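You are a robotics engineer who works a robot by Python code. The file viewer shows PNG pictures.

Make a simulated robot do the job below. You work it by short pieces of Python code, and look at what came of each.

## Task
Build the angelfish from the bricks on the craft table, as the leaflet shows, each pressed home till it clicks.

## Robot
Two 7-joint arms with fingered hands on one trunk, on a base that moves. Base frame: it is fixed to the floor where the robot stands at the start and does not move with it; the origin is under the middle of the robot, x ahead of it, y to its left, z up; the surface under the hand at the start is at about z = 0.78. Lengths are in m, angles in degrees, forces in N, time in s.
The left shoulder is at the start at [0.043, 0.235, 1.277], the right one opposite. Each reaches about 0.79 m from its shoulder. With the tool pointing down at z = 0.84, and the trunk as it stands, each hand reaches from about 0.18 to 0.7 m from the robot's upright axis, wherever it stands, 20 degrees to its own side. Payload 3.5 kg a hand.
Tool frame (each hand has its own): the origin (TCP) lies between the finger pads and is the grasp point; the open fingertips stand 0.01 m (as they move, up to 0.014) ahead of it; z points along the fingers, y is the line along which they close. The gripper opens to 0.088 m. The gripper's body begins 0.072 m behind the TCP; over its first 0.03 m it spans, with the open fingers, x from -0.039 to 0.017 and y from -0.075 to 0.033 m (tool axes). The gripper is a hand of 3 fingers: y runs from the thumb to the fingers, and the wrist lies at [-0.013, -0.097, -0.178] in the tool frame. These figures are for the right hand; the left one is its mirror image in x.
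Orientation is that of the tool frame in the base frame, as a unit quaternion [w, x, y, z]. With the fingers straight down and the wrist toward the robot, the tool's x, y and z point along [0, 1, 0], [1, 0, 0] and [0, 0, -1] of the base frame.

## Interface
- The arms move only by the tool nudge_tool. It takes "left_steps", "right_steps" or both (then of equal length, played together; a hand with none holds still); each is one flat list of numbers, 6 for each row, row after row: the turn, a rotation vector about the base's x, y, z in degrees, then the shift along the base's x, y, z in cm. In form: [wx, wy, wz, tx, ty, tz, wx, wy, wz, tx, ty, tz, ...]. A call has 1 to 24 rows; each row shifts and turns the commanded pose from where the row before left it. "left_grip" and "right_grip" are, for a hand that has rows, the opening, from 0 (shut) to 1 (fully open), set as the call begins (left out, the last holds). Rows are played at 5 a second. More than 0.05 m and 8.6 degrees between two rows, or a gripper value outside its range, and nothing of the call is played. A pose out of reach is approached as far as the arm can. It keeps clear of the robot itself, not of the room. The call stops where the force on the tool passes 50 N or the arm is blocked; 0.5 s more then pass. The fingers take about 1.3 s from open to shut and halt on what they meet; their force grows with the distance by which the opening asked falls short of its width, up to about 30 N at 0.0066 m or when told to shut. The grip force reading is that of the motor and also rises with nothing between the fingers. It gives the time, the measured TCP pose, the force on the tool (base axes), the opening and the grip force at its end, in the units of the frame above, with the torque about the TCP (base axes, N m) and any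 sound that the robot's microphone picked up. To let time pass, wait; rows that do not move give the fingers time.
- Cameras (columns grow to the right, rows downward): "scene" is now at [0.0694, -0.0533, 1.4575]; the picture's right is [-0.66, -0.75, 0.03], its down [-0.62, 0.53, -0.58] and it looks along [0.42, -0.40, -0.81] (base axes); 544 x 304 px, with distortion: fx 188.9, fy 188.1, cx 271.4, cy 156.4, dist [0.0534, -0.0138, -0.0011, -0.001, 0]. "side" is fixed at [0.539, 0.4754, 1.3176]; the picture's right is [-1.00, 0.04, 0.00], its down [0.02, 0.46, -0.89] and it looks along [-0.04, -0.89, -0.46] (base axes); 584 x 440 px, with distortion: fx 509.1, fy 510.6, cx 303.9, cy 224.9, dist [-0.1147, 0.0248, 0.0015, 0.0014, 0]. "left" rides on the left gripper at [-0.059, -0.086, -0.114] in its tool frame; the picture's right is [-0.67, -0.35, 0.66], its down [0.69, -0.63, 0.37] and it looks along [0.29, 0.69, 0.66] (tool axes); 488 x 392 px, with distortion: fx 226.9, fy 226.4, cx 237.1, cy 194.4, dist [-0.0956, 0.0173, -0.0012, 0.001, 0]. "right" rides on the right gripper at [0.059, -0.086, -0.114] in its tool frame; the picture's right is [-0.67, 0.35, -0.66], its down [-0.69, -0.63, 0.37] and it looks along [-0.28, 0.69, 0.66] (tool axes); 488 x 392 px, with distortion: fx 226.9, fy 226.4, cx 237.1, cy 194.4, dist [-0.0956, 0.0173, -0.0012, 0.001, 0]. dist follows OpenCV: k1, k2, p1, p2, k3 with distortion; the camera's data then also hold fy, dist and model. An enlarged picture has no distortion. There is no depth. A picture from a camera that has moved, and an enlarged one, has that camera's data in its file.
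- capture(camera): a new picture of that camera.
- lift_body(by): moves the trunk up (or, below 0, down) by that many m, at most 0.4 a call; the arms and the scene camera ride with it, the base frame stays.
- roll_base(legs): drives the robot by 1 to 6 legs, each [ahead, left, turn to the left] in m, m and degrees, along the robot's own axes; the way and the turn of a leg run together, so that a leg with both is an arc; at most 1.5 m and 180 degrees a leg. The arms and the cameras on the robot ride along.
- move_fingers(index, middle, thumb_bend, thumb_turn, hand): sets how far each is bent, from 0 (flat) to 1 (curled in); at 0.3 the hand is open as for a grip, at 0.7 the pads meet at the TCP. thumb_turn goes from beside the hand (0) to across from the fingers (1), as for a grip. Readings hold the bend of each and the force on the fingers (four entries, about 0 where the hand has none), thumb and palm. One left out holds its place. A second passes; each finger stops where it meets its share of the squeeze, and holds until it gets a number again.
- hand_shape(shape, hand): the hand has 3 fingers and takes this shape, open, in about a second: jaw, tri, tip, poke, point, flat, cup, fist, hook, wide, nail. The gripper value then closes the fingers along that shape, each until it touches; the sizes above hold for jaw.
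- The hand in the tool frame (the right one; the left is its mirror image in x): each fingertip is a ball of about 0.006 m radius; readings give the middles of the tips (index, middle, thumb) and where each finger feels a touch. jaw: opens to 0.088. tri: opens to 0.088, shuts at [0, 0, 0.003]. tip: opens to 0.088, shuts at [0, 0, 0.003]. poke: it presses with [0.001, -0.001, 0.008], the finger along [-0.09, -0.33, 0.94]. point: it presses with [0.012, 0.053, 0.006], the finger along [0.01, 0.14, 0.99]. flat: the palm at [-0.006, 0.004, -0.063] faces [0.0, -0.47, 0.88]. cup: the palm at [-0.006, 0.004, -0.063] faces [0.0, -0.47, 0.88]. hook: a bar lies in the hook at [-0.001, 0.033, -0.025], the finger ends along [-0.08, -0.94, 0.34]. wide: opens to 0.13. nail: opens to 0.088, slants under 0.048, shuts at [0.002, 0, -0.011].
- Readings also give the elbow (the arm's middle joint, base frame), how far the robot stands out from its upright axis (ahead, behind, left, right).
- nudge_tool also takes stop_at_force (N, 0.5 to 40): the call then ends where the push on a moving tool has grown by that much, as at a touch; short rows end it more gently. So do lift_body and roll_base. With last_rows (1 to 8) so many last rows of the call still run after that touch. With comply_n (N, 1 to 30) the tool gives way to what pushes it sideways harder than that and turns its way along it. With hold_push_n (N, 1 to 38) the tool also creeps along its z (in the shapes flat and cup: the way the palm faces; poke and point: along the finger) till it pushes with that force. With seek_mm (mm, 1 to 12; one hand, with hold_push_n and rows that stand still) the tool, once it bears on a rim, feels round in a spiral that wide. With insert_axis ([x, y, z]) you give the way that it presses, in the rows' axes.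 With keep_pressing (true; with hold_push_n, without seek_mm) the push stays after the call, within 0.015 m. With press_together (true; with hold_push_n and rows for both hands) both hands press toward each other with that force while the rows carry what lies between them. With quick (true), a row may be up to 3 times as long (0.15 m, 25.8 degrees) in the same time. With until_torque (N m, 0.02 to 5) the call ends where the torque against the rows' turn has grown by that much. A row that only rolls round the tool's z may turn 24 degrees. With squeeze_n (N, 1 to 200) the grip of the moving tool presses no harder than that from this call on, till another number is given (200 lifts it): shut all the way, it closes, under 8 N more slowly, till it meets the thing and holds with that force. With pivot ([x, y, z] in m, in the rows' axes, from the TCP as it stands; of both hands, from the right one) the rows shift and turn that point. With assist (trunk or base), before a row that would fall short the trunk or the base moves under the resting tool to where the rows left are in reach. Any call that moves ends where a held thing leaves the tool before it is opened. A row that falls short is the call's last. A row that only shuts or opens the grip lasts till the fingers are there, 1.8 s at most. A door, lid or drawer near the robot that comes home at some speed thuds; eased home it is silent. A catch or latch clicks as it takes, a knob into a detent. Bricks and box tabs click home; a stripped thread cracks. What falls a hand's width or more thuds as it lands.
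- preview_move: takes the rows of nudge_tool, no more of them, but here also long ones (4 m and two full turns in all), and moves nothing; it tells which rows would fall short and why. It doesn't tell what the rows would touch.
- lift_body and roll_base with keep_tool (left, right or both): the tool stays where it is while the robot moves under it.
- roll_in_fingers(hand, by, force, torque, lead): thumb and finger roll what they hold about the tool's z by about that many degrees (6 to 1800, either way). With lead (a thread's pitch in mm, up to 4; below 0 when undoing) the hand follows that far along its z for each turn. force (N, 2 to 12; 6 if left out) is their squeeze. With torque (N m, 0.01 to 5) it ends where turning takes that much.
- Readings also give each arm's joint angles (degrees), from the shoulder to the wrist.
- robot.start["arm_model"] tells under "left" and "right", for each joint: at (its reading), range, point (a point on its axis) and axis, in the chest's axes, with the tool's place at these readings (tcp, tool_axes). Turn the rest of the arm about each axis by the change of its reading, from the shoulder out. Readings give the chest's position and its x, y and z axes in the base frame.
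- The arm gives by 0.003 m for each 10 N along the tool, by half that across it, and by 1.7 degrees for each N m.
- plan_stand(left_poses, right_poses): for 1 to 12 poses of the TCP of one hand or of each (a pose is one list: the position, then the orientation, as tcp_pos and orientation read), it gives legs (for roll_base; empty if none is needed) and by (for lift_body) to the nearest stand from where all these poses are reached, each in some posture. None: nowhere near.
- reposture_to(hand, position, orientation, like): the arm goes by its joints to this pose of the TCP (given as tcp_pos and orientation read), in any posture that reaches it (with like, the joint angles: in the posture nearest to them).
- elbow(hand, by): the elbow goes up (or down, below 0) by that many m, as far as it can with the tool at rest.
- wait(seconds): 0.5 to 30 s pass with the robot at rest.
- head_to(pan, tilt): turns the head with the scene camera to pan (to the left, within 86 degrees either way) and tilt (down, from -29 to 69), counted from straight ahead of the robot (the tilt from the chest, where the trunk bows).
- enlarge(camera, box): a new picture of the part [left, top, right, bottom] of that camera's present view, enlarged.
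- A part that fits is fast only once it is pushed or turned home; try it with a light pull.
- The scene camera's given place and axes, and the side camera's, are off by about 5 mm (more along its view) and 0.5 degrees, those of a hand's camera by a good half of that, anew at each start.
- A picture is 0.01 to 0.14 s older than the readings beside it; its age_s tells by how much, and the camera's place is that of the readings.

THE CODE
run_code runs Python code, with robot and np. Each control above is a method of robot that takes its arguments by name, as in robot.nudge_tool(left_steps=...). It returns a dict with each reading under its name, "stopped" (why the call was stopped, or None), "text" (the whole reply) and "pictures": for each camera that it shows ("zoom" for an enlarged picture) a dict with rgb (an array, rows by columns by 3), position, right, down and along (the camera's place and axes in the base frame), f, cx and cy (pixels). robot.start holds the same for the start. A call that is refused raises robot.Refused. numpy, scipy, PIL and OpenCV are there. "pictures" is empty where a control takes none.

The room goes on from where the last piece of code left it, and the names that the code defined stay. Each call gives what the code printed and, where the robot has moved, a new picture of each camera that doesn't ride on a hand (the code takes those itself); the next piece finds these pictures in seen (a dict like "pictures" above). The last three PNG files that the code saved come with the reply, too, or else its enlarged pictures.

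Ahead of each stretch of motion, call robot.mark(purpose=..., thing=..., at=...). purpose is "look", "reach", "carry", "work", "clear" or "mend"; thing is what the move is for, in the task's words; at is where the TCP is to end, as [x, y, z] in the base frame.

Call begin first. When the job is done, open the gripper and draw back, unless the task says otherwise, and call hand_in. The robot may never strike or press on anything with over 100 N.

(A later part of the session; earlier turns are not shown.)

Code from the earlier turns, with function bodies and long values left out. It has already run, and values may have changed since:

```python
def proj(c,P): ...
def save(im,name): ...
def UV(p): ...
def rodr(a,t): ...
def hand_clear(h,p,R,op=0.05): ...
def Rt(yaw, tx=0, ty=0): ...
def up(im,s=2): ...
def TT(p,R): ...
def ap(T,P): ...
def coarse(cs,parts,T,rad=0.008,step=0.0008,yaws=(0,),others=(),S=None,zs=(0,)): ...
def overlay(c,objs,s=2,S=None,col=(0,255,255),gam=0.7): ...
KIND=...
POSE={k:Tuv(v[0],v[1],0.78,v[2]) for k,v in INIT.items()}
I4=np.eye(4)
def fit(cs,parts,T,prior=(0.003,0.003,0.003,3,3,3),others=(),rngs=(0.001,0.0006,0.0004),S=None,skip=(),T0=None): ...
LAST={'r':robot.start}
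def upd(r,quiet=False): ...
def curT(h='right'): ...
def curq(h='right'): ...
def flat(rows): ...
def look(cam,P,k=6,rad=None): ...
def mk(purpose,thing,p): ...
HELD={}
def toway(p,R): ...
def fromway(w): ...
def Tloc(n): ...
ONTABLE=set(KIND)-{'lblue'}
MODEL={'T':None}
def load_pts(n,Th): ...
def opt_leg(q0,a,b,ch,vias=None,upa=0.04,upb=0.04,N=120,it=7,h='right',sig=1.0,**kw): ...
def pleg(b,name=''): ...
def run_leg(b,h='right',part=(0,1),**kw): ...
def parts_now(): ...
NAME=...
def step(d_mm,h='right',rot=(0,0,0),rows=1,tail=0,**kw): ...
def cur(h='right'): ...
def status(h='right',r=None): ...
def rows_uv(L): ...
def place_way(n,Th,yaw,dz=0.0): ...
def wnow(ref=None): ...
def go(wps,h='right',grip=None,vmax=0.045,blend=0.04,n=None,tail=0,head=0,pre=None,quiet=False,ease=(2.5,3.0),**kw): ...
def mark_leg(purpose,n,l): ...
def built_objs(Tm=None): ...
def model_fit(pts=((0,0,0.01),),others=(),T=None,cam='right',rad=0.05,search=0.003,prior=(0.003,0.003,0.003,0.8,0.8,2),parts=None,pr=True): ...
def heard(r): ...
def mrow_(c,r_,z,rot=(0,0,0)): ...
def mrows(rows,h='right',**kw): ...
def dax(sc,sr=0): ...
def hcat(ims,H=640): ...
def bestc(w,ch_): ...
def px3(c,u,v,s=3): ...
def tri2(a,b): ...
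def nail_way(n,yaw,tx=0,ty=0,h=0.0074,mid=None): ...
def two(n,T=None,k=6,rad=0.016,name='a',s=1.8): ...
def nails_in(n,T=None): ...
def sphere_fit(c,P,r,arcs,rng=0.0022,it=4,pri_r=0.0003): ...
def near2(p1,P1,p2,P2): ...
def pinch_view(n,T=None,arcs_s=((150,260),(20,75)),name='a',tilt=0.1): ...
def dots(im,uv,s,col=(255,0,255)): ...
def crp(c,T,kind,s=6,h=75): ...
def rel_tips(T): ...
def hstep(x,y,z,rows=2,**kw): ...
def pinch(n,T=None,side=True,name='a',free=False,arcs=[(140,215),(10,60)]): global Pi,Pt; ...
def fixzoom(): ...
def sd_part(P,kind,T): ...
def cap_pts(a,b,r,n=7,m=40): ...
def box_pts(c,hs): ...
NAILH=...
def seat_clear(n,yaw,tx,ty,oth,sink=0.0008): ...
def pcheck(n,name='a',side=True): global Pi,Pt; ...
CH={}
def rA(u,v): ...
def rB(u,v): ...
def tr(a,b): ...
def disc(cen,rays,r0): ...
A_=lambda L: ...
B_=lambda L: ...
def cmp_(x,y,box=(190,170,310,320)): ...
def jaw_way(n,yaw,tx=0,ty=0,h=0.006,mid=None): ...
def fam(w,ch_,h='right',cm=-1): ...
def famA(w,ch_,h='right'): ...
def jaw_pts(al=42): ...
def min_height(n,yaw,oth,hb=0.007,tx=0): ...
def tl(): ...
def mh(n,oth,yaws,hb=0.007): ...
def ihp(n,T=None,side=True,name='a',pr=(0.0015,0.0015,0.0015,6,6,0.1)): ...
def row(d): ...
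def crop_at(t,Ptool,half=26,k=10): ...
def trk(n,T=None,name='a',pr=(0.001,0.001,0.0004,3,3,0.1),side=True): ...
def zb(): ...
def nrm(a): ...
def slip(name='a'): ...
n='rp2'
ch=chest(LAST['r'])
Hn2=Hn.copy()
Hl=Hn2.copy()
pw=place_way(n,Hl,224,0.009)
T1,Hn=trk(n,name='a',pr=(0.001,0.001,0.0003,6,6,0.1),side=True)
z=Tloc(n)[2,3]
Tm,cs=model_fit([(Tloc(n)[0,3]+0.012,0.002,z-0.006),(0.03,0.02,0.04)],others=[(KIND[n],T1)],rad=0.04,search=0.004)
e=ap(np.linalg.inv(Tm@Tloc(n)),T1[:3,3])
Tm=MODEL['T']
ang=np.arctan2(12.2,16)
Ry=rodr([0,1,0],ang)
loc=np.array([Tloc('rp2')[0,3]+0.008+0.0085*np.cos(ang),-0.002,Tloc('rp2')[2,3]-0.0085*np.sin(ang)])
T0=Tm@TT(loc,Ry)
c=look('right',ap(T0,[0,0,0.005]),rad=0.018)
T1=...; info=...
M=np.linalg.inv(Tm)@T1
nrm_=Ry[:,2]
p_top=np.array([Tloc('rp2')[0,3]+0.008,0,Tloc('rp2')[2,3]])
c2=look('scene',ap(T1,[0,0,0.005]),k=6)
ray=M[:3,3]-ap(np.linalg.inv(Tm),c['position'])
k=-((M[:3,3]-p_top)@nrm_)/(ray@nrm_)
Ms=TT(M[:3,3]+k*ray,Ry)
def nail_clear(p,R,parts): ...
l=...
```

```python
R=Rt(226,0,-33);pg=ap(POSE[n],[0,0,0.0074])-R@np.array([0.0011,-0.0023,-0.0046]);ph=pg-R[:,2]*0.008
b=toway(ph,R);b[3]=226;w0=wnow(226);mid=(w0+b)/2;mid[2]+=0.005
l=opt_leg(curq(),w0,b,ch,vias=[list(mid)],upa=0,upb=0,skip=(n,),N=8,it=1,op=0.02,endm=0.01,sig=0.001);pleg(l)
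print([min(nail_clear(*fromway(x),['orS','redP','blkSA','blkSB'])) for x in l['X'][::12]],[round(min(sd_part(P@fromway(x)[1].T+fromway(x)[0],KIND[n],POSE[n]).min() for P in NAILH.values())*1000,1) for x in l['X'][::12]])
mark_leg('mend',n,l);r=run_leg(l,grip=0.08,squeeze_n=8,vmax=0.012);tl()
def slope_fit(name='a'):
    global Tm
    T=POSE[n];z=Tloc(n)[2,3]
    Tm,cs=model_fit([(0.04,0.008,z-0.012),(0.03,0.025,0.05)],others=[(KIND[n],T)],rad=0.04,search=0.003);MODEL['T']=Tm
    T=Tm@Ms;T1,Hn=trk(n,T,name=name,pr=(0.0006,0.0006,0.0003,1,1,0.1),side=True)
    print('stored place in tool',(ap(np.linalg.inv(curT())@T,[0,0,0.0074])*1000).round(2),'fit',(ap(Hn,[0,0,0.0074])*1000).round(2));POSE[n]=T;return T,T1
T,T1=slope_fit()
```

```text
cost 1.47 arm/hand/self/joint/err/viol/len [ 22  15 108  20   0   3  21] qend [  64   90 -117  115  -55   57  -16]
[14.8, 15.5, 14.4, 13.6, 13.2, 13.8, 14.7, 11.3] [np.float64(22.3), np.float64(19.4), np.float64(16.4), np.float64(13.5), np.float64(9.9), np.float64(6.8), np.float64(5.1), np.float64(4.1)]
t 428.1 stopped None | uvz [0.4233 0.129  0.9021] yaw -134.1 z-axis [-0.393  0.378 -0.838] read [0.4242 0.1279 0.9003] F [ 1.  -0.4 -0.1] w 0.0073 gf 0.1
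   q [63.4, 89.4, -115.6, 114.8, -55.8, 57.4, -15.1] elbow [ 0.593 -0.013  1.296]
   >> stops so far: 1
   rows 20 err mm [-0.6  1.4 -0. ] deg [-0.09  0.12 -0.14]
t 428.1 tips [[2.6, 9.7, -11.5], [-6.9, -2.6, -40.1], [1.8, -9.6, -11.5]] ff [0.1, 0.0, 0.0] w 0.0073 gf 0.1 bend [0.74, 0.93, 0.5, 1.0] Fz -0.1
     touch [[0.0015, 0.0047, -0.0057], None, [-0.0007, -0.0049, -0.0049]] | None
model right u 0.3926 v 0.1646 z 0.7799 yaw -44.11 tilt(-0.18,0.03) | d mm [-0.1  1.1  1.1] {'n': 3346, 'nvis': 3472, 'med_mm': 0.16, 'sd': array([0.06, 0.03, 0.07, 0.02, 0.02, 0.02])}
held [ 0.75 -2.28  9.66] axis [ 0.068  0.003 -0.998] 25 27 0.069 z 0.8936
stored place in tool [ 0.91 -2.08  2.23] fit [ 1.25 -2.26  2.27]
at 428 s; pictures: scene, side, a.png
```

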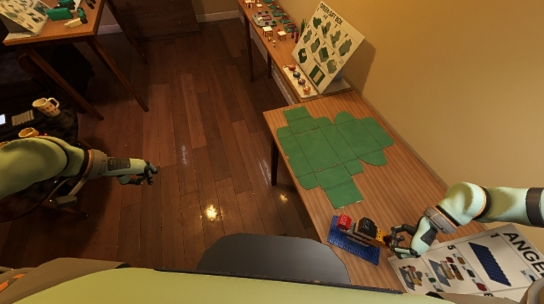

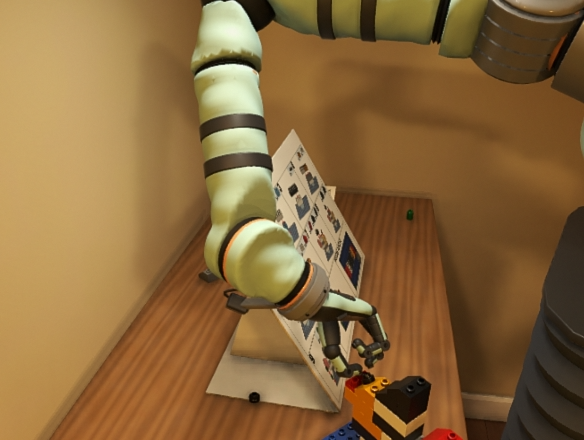

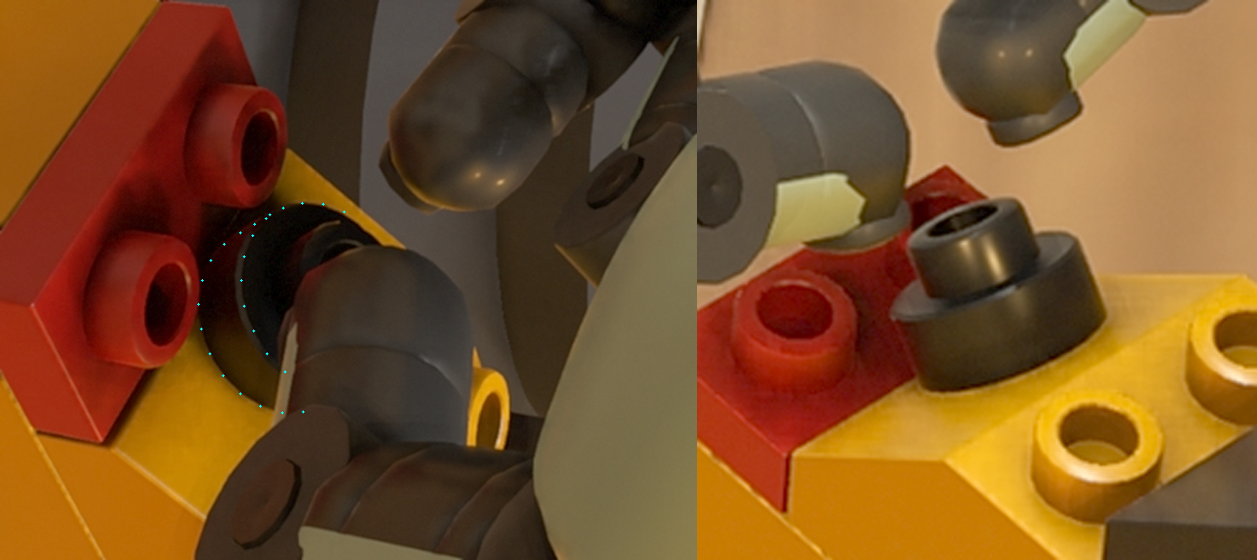

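```python
def tstep(x,y,z,rows=2,**kw):
    return step(list(UV(cur()[1]@np.array([x,y,z],float))),rows=rows,**kw)
r=tstep(0,0,6.3,rows=2);tl()
T,T1=slope_fit()
```

```text
t 428.7 stopped None | uvz [0.4211 0.1316 0.8971] yaw -134.3 z-axis [-0.393  0.376 -0.839] read [0.4226 0.1302 0.8941] F [ 0.2  0.4 -0.1] w 0.0073 gf 0.1
   q [62.7, 88.3, -115.4, 114.2, -55.4, 56.5, -14.8] elbow [ 0.596 -0.011  1.293]
   >> stops so far: 1
t 428.7 tips [[2.6, 9.7, -11.5], [-6.9, -2.6, -40.1], [1.8, -9.6, -11.5]] ff [0.0, 0.0, 0.0] w 0.0073 gf 0.1 bend [0.74, 0.93, 0.5, 1.0] Fz -0.1
     touch [[0.0015, 0.0047, -0.0057], None, [-0.0007, -0.0049, -0.0049]] | None
model right u 0.3928 v 0.1652 z 0.7802 yaw -44.20 tilt(-0.14,0.11) | d mm [0.2 0.6 0.3] {'n': 3267, 'nvis': 3364, 'med_mm': 0.158, 'sd': array([0.06, 0.03, 0.07, 0.02, 0.02, 0.02])}
held [ 0.24 -2.35  3.48] axis [ 0.072  0.005 -0.997] 18 20 0.101 z 0.894
stored place in tool [ 0.48 -2.33 -3.93] fit [ 0.77 -2.31 -3.9 ]
at 429 s; pictures: scene, side, a.png
```

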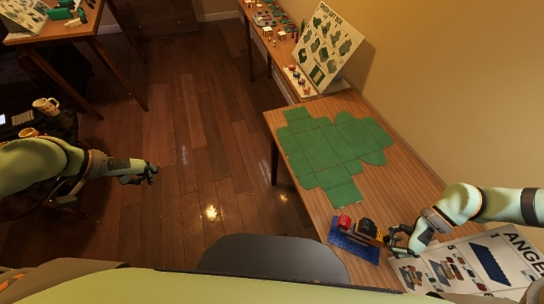

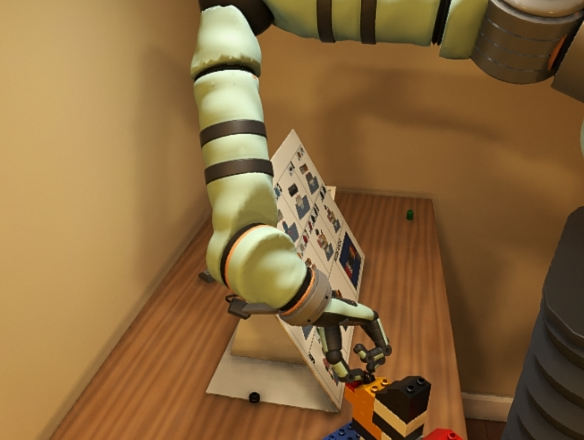

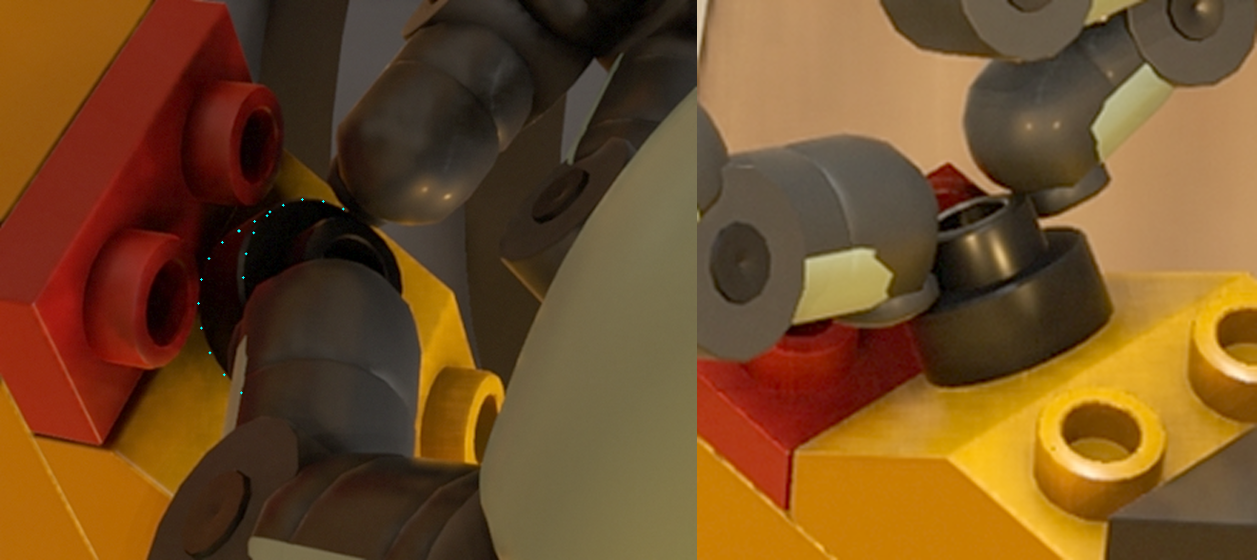

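```python
d=UV(cur()[1]@np.array([-0.2,0,0.7]))
r=upd(robot.nudge_tool(right_steps=flat(np.reshape(rows_uv([tuple(d),(0,0,0)]),(-1,6))),right_grip=0,squeeze_n=1));status('right',r);tl()
T,T1=slope_fit();HELD[n]=np.linalg.inv(curT())@T1;Hs=HELD[n].copy()
```

```text
t 429.8 stopped None | uvz [0.421  0.1316 0.8973] yaw -134.3 z-axis [-0.392  0.377 -0.839] read [0.4226 0.1303 0.8944] F [ 0.5 -0.2  1.6] w 0.0053 gf 1.3
   q [62.8, 88.3, -115.5, 114.2, -55.4, 56.5, -14.8] elbow [ 0.595 -0.01   1.294]
   >> stops so far: 1
t 429.8 tips [[3.5, 9.3, -9.5], [-8.2, -3.4, -41.1], [1.7, -8.7, -10.6]] ff [1.0, 0.0, 1.2] w 0.0053 gf 1.3 bend [0.74, 0.94, 0.5, 1.0] Fz 1.6
     touch [[0.001, 0.0046, -0.0054], None, [-0.0003, -0.0049, -0.0065]] | None
model right u 0.3924 v 0.1655 z 0.7803 yaw -44.19 tilt(-0.13,0.11) | d mm [-0.4  0.3  0.1] {'n': 3327, 'nvis': 3428, 'med_mm': 0.165, 'sd': array([0.06, 0.03, 0.07, 0.02, 0.02, 0.02])}
held [ 0.23 -1.81  3.87] axis [ 0.072  0.003 -0.997] 17 18 0.107 z 0.894
stored place in tool [ 0.35 -2.31 -3.55] fit [ 0.76 -1.79 -3.51]
at 430 s; pictures: scene, side, a.png
```

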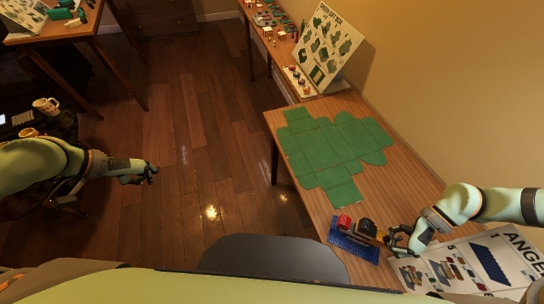

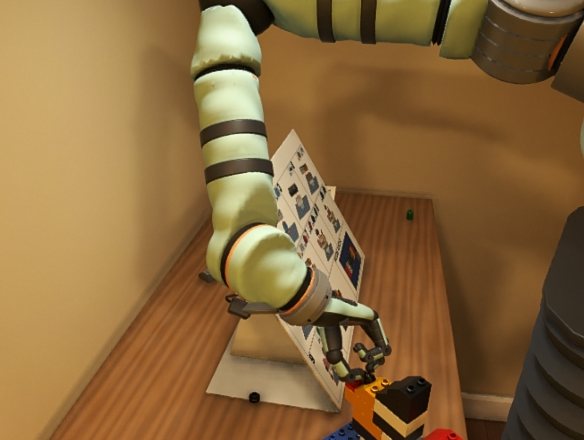

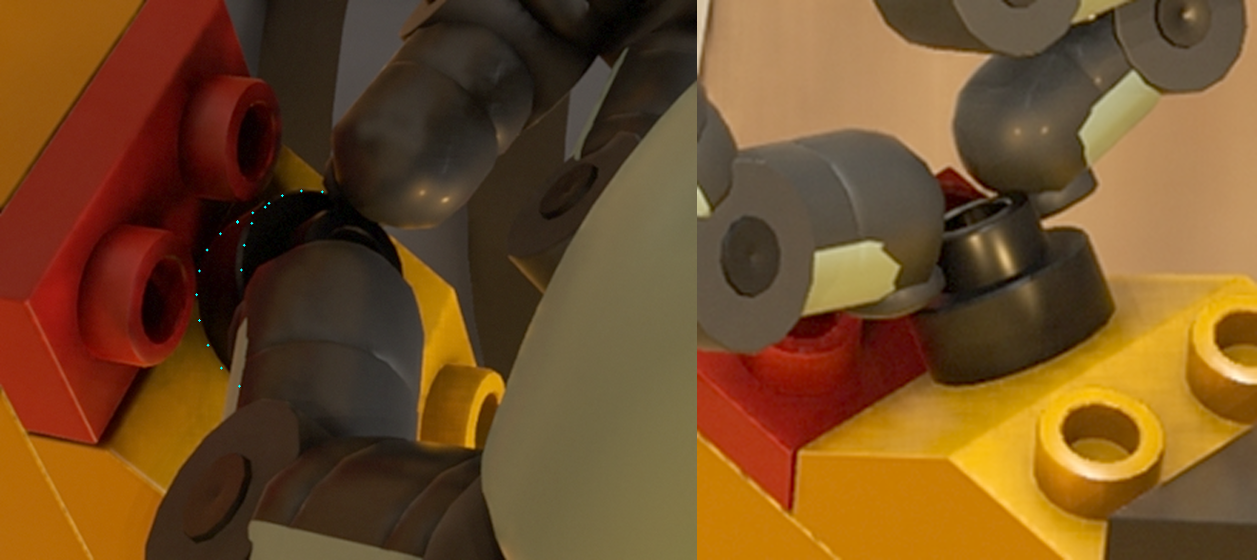

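```python
print([(ty,seat_clear(n,226,0,ty,[],sink=0.0012)) for ty in (0,2,4,8)])
Rm=MODEL['T'][:3,:3]
def wp(c_,r_,z_,ty):
    R=Rt(226,0,ty);return (ap(MODEL['T'],np.array([c_,r_,z_])/1000)-R@HELD[n][:3,3],R)
M0=ap(np.linalg.inv(MODEL['T']),ap(curT(),HELD[n][:3,3]))*1000;print(M0.round(1))
wps=[wp(M0[0]+1.8,M0[1],M0[2]+3.6,-32.5),wp(41,-3,124.5,-22),wp(32,-6,130,-6),wp(24,-8,128.2,3)]
mk('carry',NAME[n],wps[-1][0]);ONTABLE.discard(n)
r=go(wps,n=12,blend=0.003);tl()
def seatchk(n,name='a',pr=(0.001,0.001,0.0003,6,6,0.1)):
    global e,T1,Hn
    T1,Hn=trk(n,name=None,pr=pr,side=False);z=Tloc(n)[2,3]
    Tm,cs=model_fit([(0.036,0.004,z-0.008),(0.03,0.025,0.06)],others=[(KIND[n],T1)],rad=0.036,search=0.003);MODEL['T']=Tm
    e=ap(np.linalg.inv(Tm@Tloc(n)),T1[:3,3]);print('off seat',(e*1000).round(2),'tilt',np.degrees((Tm[:3,:3].T@T1[:3,2])[:2]).round(1))
    c1=look('right',ap(T1,[0,0,0.004]),rad=0.02);c2=look('side',ap(T1,[0,0,0.002]),k=6);p=np.array(proj(c2,ap(T1,[0,0,0.002]))).ravel();x0=int(max(0,p[0]-120));y0=int(max(0,p[1]-110))
    CH.update(c1=c1,c2=c2)
    save(hcat([overlay(c1,built_objs()+[(KIND[n],T1)],1.7),up((255*(c2['rgb'][y0:y0+240,x0:x0+240]/255.)**0.6).astype(np.uint8),3)],680),name);return e
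e=seatchk(n)
```

```text
[(0, [np.float64(3.0), np.float64(3.1), np.float64(6.6)]), (2, [np.float64(2.9), np.float64(3.1), np.float64(5.7)]), (4, [np.float64(2.9), np.float64(3.0), np.float64(4.9)]), (8, [np.float64(2.7), np.float64(2.8), np.float64(3.2)])]
[ 42.5  -2.5 113.6]
t 432.7 stopped None | uvz [0.4029 0.1427 0.9116] yaw -133.8 z-axis [ 0.038 -0.034 -0.999] read [0.4032 0.1418 0.9097] F [-0.8  0.4  0. ] w 0.0026 gf 1.2
   q [83.3, 71.8, -125.5, 123.0, -83.4, 61.2, 45.9] elbow [0.585 0.093 1.31 ]
   >> stops so far: 1
   rows 12 err mm [ 0.7  0.5 -0.8] deg [ 0.15 -0.03  0.2 ]
t 432.7 tips [[2.6, 6.2, -11.0], [-7.1, -2.4, -40.0], [1.3, -7.4, -11.8]] ff [0.0, 0.1, 0.0] w 0.0026 gf 1.2 bend [0.75, 0.93, 0.52, 1.0] Fz 0.0
     touch [[0.001, 0.0046, -0.0054], None, [-0.0003, -0.0049, -0.0065]] | None
held [ 0.88 -0.46  3.92] axis [ 0.053 -0.01  -0.999] 12 20 0.136 z 0.9077
model right u 0.3936 v 0.1648 z 0.7801 yaw -44.07 tilt(0.02,0.15) | d mm [ 1.2 -0.6 -0.2] {'n': 2701, 'nvis': 2823, 'med_mm': 0.164, 'sd': array([0.03, 0.03, 0.1 , 0.02, 0.02, 0.03])}
off seat [-0.71 -1.23  5.95] tilt [0.2 0.3]
at 433 s; pictures: scene, side, a.png
```

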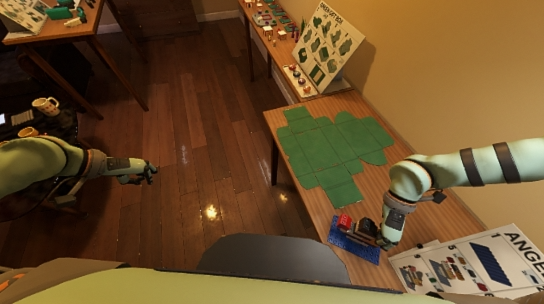

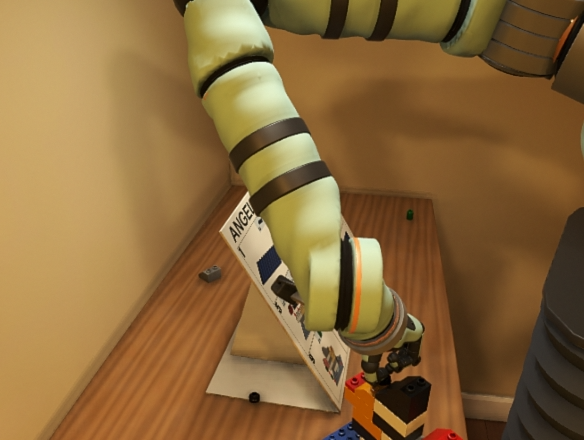

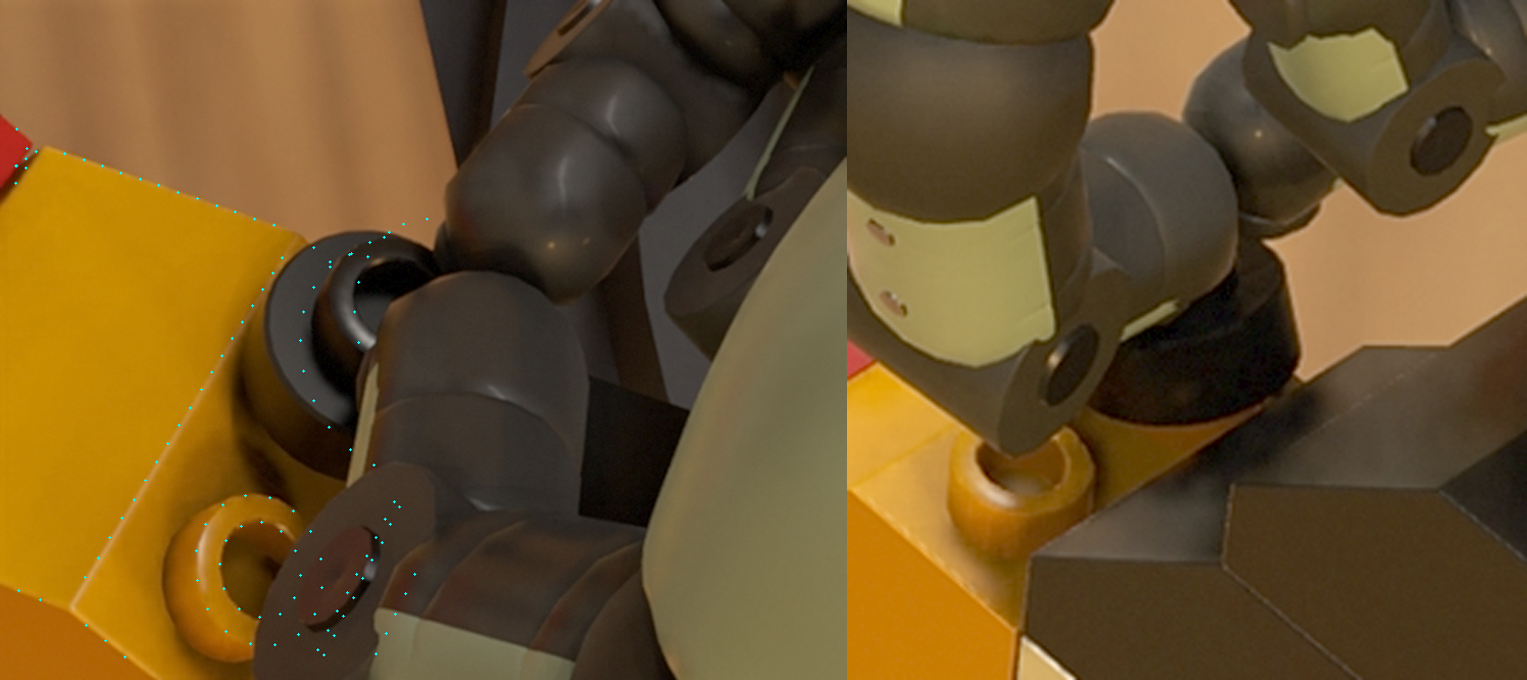

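```python
Tm=MODEL['T'];Ts=Tm@Tloc(n);t=np.array(LAST['r']['right_fingertips']);Tt=curT();Rn=Tt[:3,:3]
c1=look('right',ap(Ts,[0,0,0.006]),rad=0.016);Pt_=ap(Tt,t[2]+[0.0015,-0.002,0.0003]);Pi_=ap(Tt,t[0]+[0.0008,-0.001,0.0008])
c1['S']=np.array([np.r_[Pt_,0.0068],np.r_[Pt_+Rn@[0,-0.006,-0.001],0.007],np.r_[Pt_+Rn@[0,-0.013,-0.002],0.008],np.r_[Pt_+Rn@[0.002,-0.001,0.005],0.0035],np.r_[Pi_,0.0072]])
res=[]
for tc in (0,10,20):
  for tr in (-10,0,10):
    T0=Ts@TT([0,0,0.0025],rodr([0,1,0],np.radians(tc))@rodr([1,0,0],np.radians(tr)))
    Ta,s=coarse([c1],[(KIND[n],I4)],T0,rad=0.002,step=0.0004);Ta,info=fit([c1],[(KIND[n],I4)],Ta,prior=(0.001,0.001,0.0007,10,10,0.1),rngs=(0.0008,0.0006,0.0004,0.0003))
    M=np.linalg.inv(Ts)@Ta;res.append((info['n']/info['nvis']-2*info['med_mm'],Ta));print(tc,tr,(M[:3,3]*1000).round(2),np.degrees(M[:2,2]).round(1),info['n'],info['nvis'],info['med_mm'])
Ta=max(res,key=lambda x:x[0])[1]
c2=look('side',ap(Ts,[0,0,0.004]),k=6);c2['S']=np.array([np.r_[Pi_,0.007],np.r_[Pt_,0.007],np.r_[Pt_+Rn@[0,-0.01,-0.002],0.009],np.r_[Pt_+Rn@[0,-0.02,-0.004],0.009]])
Tsd,s_=coarse([c2],parts_now(),Tm,rad=0.005,step=0.0007,zs=(-0.002,0));Tsd,i_=fit([c2],parts_now(),Tsd,prior=(0.004,0.004,0.004,0.1,0.1,0.2),rngs=(0.002,0.001,0.0006));D=Tsd@np.linalg.inv(Tm);print(i_)
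b_=overlay(c2,[(k,D@t_) for k,t_ in built_objs()]+[(KIND[n],D@Ta)],4);p=np.array(proj(c2,ap(D@Ta,[0,0,0.004]))).ravel()*4;x0=max(0,int(p[0]-400));y0=max(0,int(p[1]-380))
save(hcat([overlay(c1,[(KIND[n],Ta)],1.8),b_[y0:y0+760,x0:x0+800]],720),'a')
```

```text
0 -10 [1.94 0.11 2.39] [3.  8.3] 27 41 0.136
0 0 [1.68 0.33 2.45] [1.6 0.1] 24 37 0.189
0 10 [1.89 1.12 2.73] [ -0.7 -12.7] 25 35 0.122
10 -10 [ 1.25 -0.33  2.2 ] [ 8.6 10.6] 31 42 0.104
10 0 [0.87 0.23 2.39] [14.3 -1.8] 34 41 0.094
10 10 [1.03 0.99 2.8 ] [14.5 -4.6] 32 40 0.103
20 -10 [0.38 1.2  2.2 ] [17.7  9.4] 29 42 0.164
20 0 [ 0.26 -0.06  2.33] [18.2 -1.4] 35 40 0.102
20 10 [0.51 0.7  2.69] [17.5 -4.1] 30 40 0.075
{'n': 721, 'nvis': 763, 'med_mm': 0.114, 'sd': array([0.32, 0.31, 0.41, 0.07, 0.04, 0.07])}
at 433 s; pictures: a.png
```

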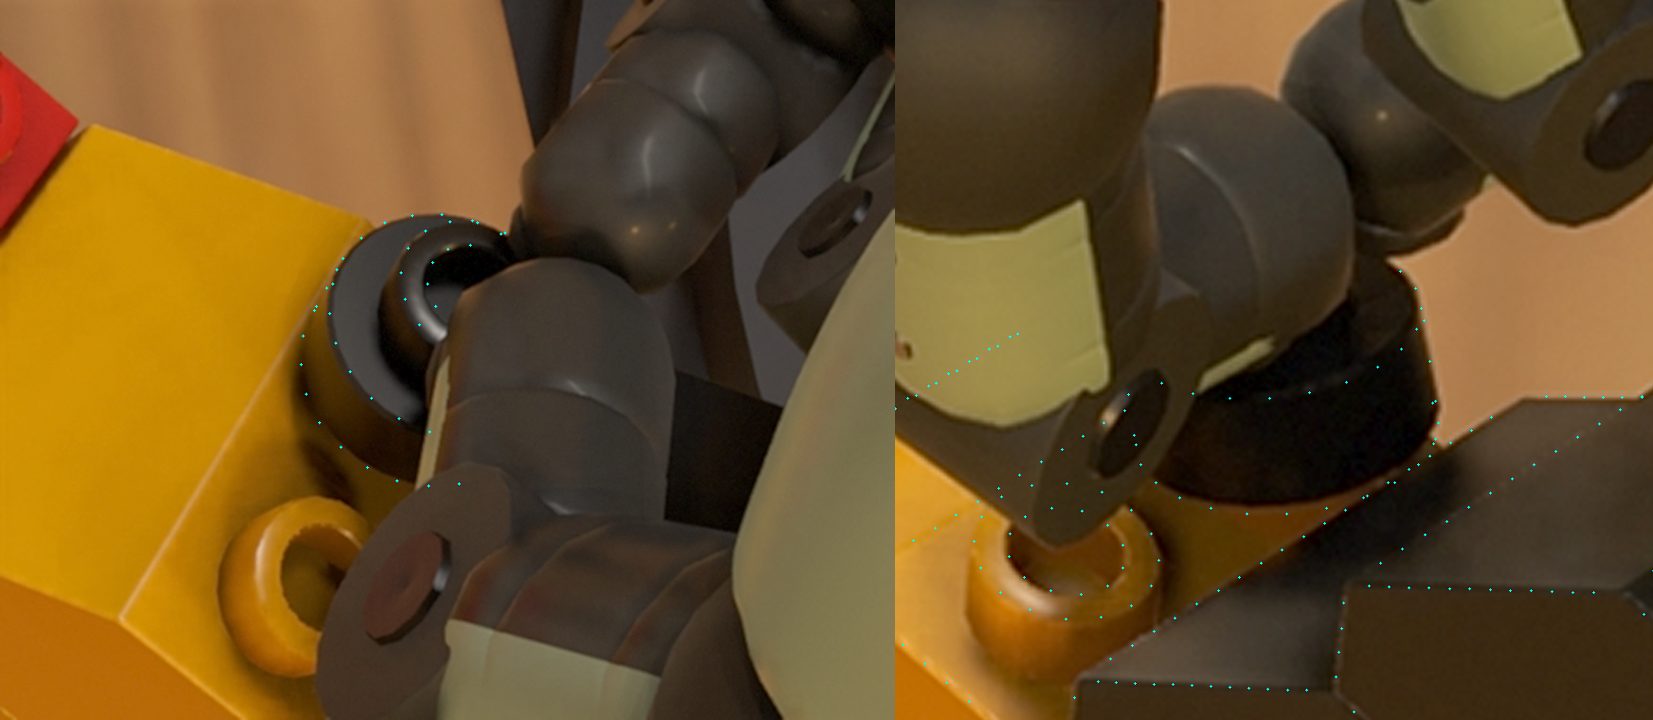

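```python
POSE[n]=Ta
print('nail mid in seat frame',(ap(np.linalg.inv(Ts),ap(curT(),[0.002,-0.0022,-0.0035]))*1000).round(1),'stud top',(ap(np.linalg.inv(Ts)@Ta,[0,0,0.0106])*1000).round(1))
mk('work',NAME[n],cur()[0]-[0,0,0.003])
rows=[np.zeros(6)]*3+[mrow_(-0.5,0,0)]*3+[np.zeros(6)]*2
r=mrows(rows,right_grip=0,squeeze_n=5,hold_push_n=3,insert_axis=[float(x) for x in dax(-0.15)]);tl();print(heard(r))
def onseat(n,name='a',T0=None):
    global Ta
    Tm,cs=model_fit([(0.036,0.004,Tloc(n)[2,3]-0.008),(0.03,0.025,0.06)],others=[(KIND[n],POSE[n])],rad=0.036,search=0.003);MODEL['T']=Tm
    Ts=Tm@Tloc(n);t=np.array(LAST['r']['right_fingertips']);Tt=curT();Rn=Tt[:3,:3]
    c1=look('right',ap(Ts,[0,0,0.006]),rad=0.016);Pt_=ap(Tt,t[2]+[0.0015,-0.002,0.0003]);Pi_=ap(Tt,t[0]+[0.0008,-0.001,0.0008])
    c1['S']=np.array([np.r_[Pt_,0.0068],np.r_[Pt_+Rn@[0,-0.006,-0.001],0.007],np.r_[Pt_+Rn@[0,-0.013,-0.002],0.008],np.r_[Pt_+Rn@[0.002,-0.001,0.005],0.0035],np.r_[Pi_,0.0072]])
    res=[]
    for z0,tc in ((0,0),(0.0015,0),(0.003,0),(0.0043,0),(0.0025,15)):
        T0=Ts@TT([0,0,z0],rodr([0,1,0],np.radians(tc)))
        Ta,info=fit([c1],[(KIND[n],I4)],T0,prior=(0.0004,0.0004,0.001,5,5,0.1),rngs=(0.0008,0.0006,0.0004,0.0003))
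        M=np.linalg.inv(Ts)@Ta;res.append((info['n']/max(info['nvis'],1)-2*info['med_mm'],Ta));print('  ',z0,tc,(M[:3,3]*1000).round(2),np.degrees(M[:2,2]).round(1),info['n'],info['nvis'],info['med_mm'])
    Ta=max(res,key=lambda x:x[0])[1]
    print('nail mid in seat frame',(ap(np.linalg.inv(Ts),ap(curT(),[0.002,-0.0022,-0.0035]))*1000).round(1))
    c2=look('side',ap(Ts,[0,0,0.004]),k=6);c2['S']=np.array([np.r_[Pi_,0.007],np.r_[Pt_,0.007],np.r_[Pt_+Rn@[0,-0.01,-0.002],0.009],np.r_[Pt_+Rn@[0,-0.02,-0.004],0.009]])
    Tsd,s_=coarse([c2],parts_now(),Tm,rad=0.005,step=0.0007,zs=(-0.002,0));Tsd,i_=fit([c2],parts_now(),Tsd,prior=(0.004,0.004,0.004,0.1,0.1,0.2),rngs=(0.002,0.001,0.0006));D=Tsd@np.linalg.inv(Tm)
    b_=overlay(c2,[(k,D@t_) for k,t_ in built_objs()]+[(KIND[n],D@Ts)],4);p=np.array(proj(c2,ap(D@Ts,[0,0,0.006]))).ravel()*4;x0=max(0,int(p[0]-400));y0=max(0,int(p[1]-380))
    save(hcat([overlay(c1,[(KIND[n],Ts)],1.8),b_[y0:y0+760,x0:x0+800]],720),name)
onseat(n)
```

```text
nail mid in seat frame [ 0.   0.5 13.4] stud top [ 3.6 -0.3 12.4]
t 433.3 stopped stopped in row 1 (right hand): the held thing left the tool; the commanded pose is now the measured one | uvz [0.4028 0.1426 0.9117] yaw -133.8 z-axis [ 0.037 -0.033 -0.999] read [0.4032 0.1417 0.9097] F [-0.  -0.3 -0.1] w 0.0001 gf 2.9
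   q [83.3, 71.8, -125.5, 123.0, -83.3, 61.2, 45.8] elbow [0.585 0.093 1.31 ]
   >> stops so far: 1 | stopped in row 1 (right hand): the held thing left the tool; the commanded pose is now the measured one
t 433.3 tips [[3.0, 5.8, -11.8], [-6.5, -3.7, -42.2], [1.5, -4.9, -11.8]] ff [0.0, 0.0, 0.0] w 0.0001 gf 2.9 bend [0.76, 0.94, 0.55, 1.0] Fz -0.1
     touch [[0.001, 0.0046, -0.0054], None, [-0.0003, -0.0049, -0.0065]] | stopped in row 1 (right hand): the held thing left the tool; the commanded pose is now the measured one
[]
model right u 0.3936 v 0.1648 z 0.7801 yaw -44.08 tilt(0.01,0.17) | d mm [-0.  -0.1  0. ] {'n': 2722, 'nvis': 2826, 'med_mm': 0.164, 'sd': array([0.03, 0.03, 0.1 , 0.02, 0.02, 0.03])}
   0 0 [-0.01  0.06 -0.28] [-1.4  1.1] 17 37 0.077
   0.0015 0 [-0.04  0.01  1.57] [-2.6 -2.1] 15 31 0.155
   0.003 0 [0.02 0.02 2.92] [0.1 0.4] 14 29 0.087
   0.0043 0 [0.01 0.07 4.  ] [0.5 0.3] 12 27 0.081
   0.0025 15 [ 0.27 -0.04  2.46] [17.7 -0.9] 35 40 0.095
nail mid in seat frame [ 0.1  0.4 13.5]
at 433 s; pictures: scene, side, a.png
```

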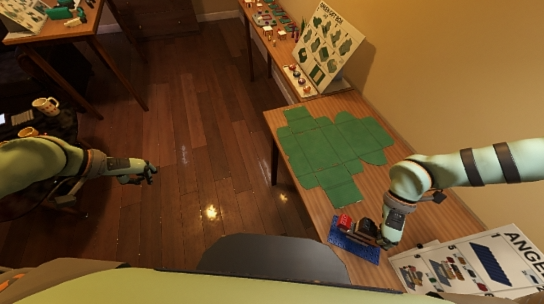

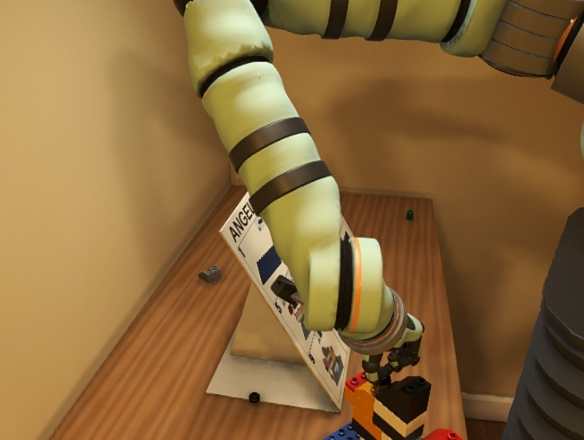

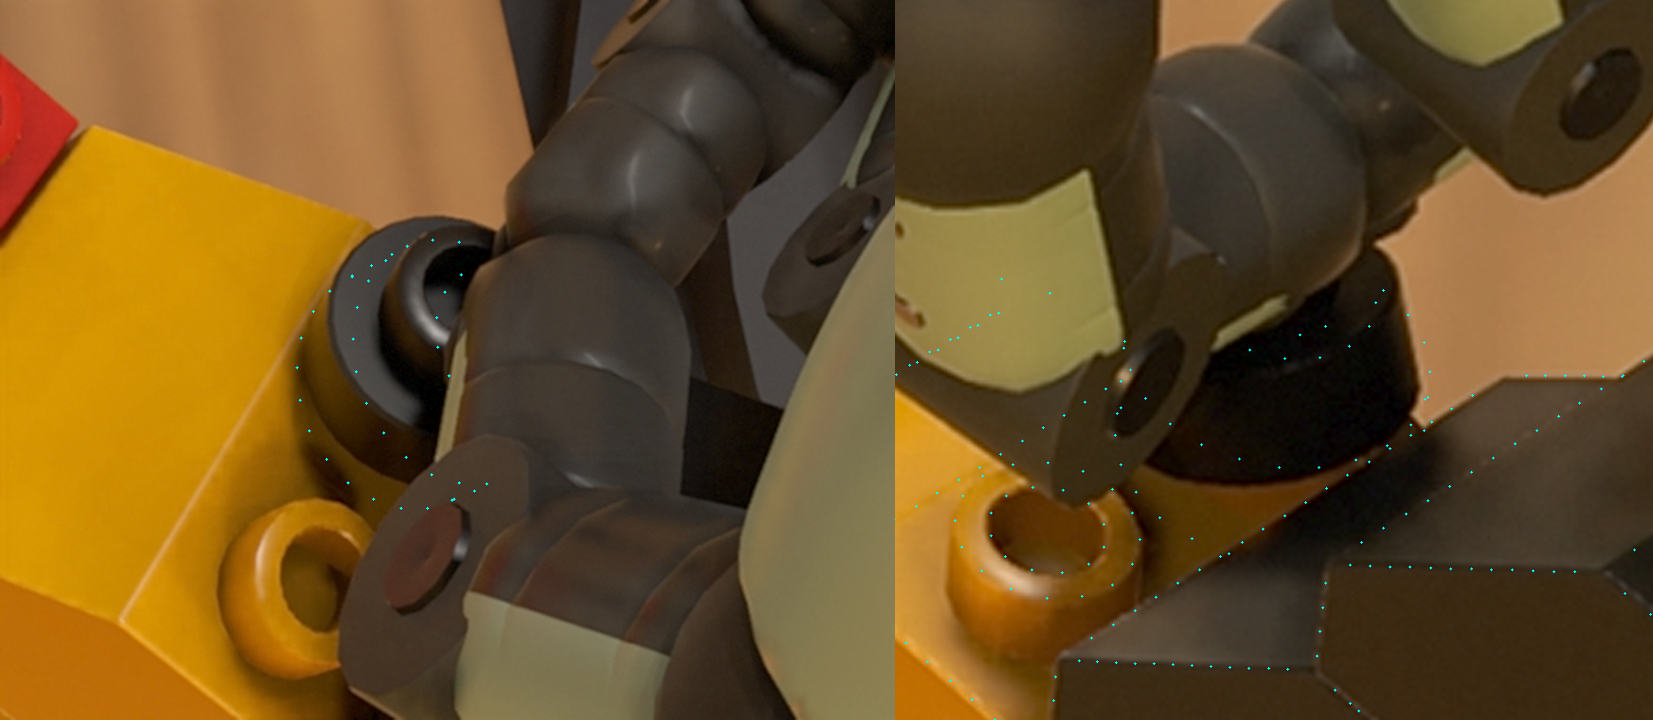

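```python
POSE[n]=Ta
rows=[np.zeros(6)]*3+[mrow_(-0.4,0,0)]*3+[np.zeros(6)]*2
r=mrows(rows,hold_push_n=3,insert_axis=[float(x) for x in dax(-0.15)]);tl();print(heard(r))
onseat(n)
```

```text
t 435.3 stopped None | uvz [0.4012 0.1422 0.9104] yaw -133.8 z-axis [ 0.037 -0.031 -0.999] read [0.4025 0.143  0.9086] F [0.8 0.3 3.4] w 0.0001 gf 3.5
   q [83.2, 71.5, -125.3, 122.9, -83.3, 61.1, 46.1] elbow [0.585 0.097 1.31 ]
   >> stops so far: 1
t 435.3 tips [[3.4, 4.0, -11.5], [-7.0, -2.8, -47.3], [1.5, -4.9, -11.8]] ff [0.1, 0.1, 0.0] w 0.0001 gf 3.5 bend [0.76, 0.98, 0.55, 1.0] Fz 3.4
     touch [[0.001, 0.0046, -0.0054], None, [-0.0003, -0.0049, -0.0065]] | None
[]
model right u 0.3933 v 0.1639 z 0.7794 yaw -44.10 tilt(-0.01,0.04) | d mm [-0.3 -0.9 -0.7] {'n': 2750, 'nvis': 2869, 'med_mm': 0.166, 'sd': array([0.03, 0.03, 0.1 , 0.02, 0.02, 0.03])}
   0 0 [-0.01 -0.02  0.15] [-0.8 -0.4] 18 43 0.123
   0.0015 0 [-0.    0.12  0.95] [-0.6 -1.2] 15 40 0.238
   0.003 0 [-0.17  0.03  3.22] [-3.   1.1] 13 31 0.155
   0.0043 0 [-0.14  0.13  3.98] [-1.9  2.9] 15 30 0.142
   0.0025 15 [ 0.04 -0.06  2.59] [15.4 -1.7] 35 43 0.083
nail mid in seat frame [-1.4  0.1 13. ]
at 435 s; pictures: scene, side, a.png
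```

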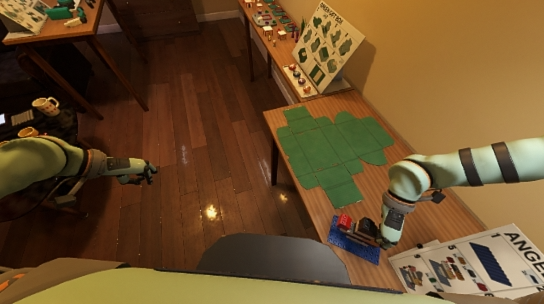

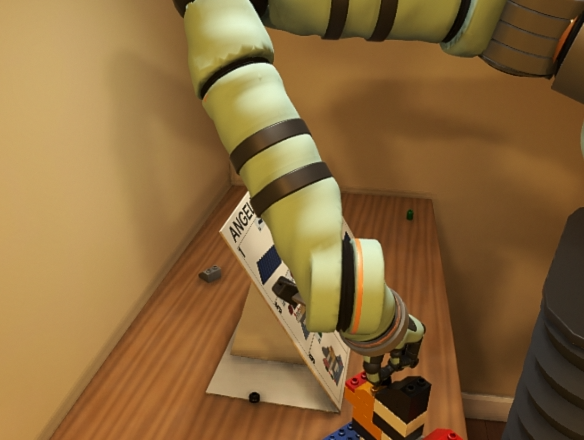

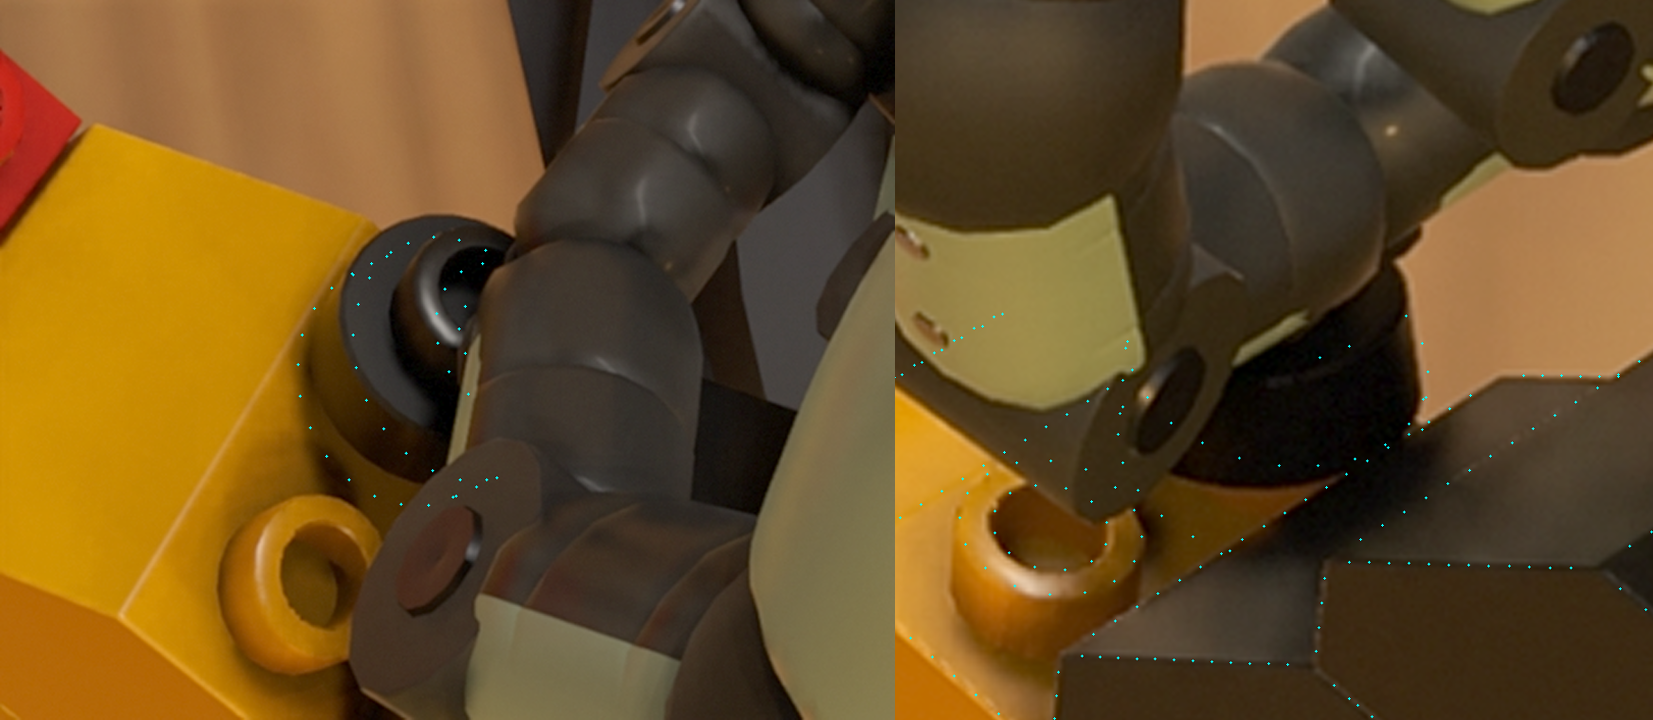

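```python
POSE[n]=Ta
rows=[mrow_(-0.6,0,0)]*4+[np.zeros(6)]*3
r=mrows(rows,hold_push_n=4,insert_axis=[0,0,-1]);tl();print(heard(r))
onseat(n)
```

```text
t 436.9 stopped None | uvz [0.4    0.1441 0.9092] yaw -133.7 z-axis [ 0.039 -0.034 -0.999] read [0.4003 0.1442 0.9089] F [ 0.5 -0.2  2.3] w 0.0001 gf 4.8
   q [83.0, 71.0, -125.1, 122.6, -83.2, 61.0, 46.3] elbow [0.582 0.098 1.308]
   >> stops so far: 1
t 436.9 tips [[2.1, 2.3, -10.6], [-7.0, -2.8, -47.3], [1.5, -4.9, -11.8]] ff [0.0, 0.1, 0.1] w 0.0001 gf 4.8 bend [0.76, 0.99, 0.55, 1.0] Fz 2.3
     touch [[0.001, 0.0046, -0.0054], None, [-0.0003, -0.0049, -0.0065]] | None
[]
model right u 0.3935 v 0.1633 z 0.7791 yaw -44.00 tilt(-0.06,0.19) | d mm [ 0.2 -0.6 -0.3] {'n': 2649, 'nvis': 2732, 'med_mm': 0.166, 'sd': array([0.03, 0.03, 0.1 , 0.02, 0.02, 0.03])}
   0 0 [-0.05 -0.06  0.19] [1.4 0.5] 37 48 0.081
   0.0015 0 [-0.05  0.01  1.66] [4.1 3.7] 39 49 0.101
   0.003 0 [-0.1   0.17  2.5 ] [-0.6 -3.2] 28 40 0.182
   0.0043 0 [-0.05 -0.    4.37] [ 1.3 -0.4] 13 37 0.118
   0.0025 15 [-0.09  0.14  1.84] [14.  -1.5] 30 47 0.145
nail mid in seat frame [-3.7  0.7 12.1]
at 437 s; pictures: scene, side, a.png
```

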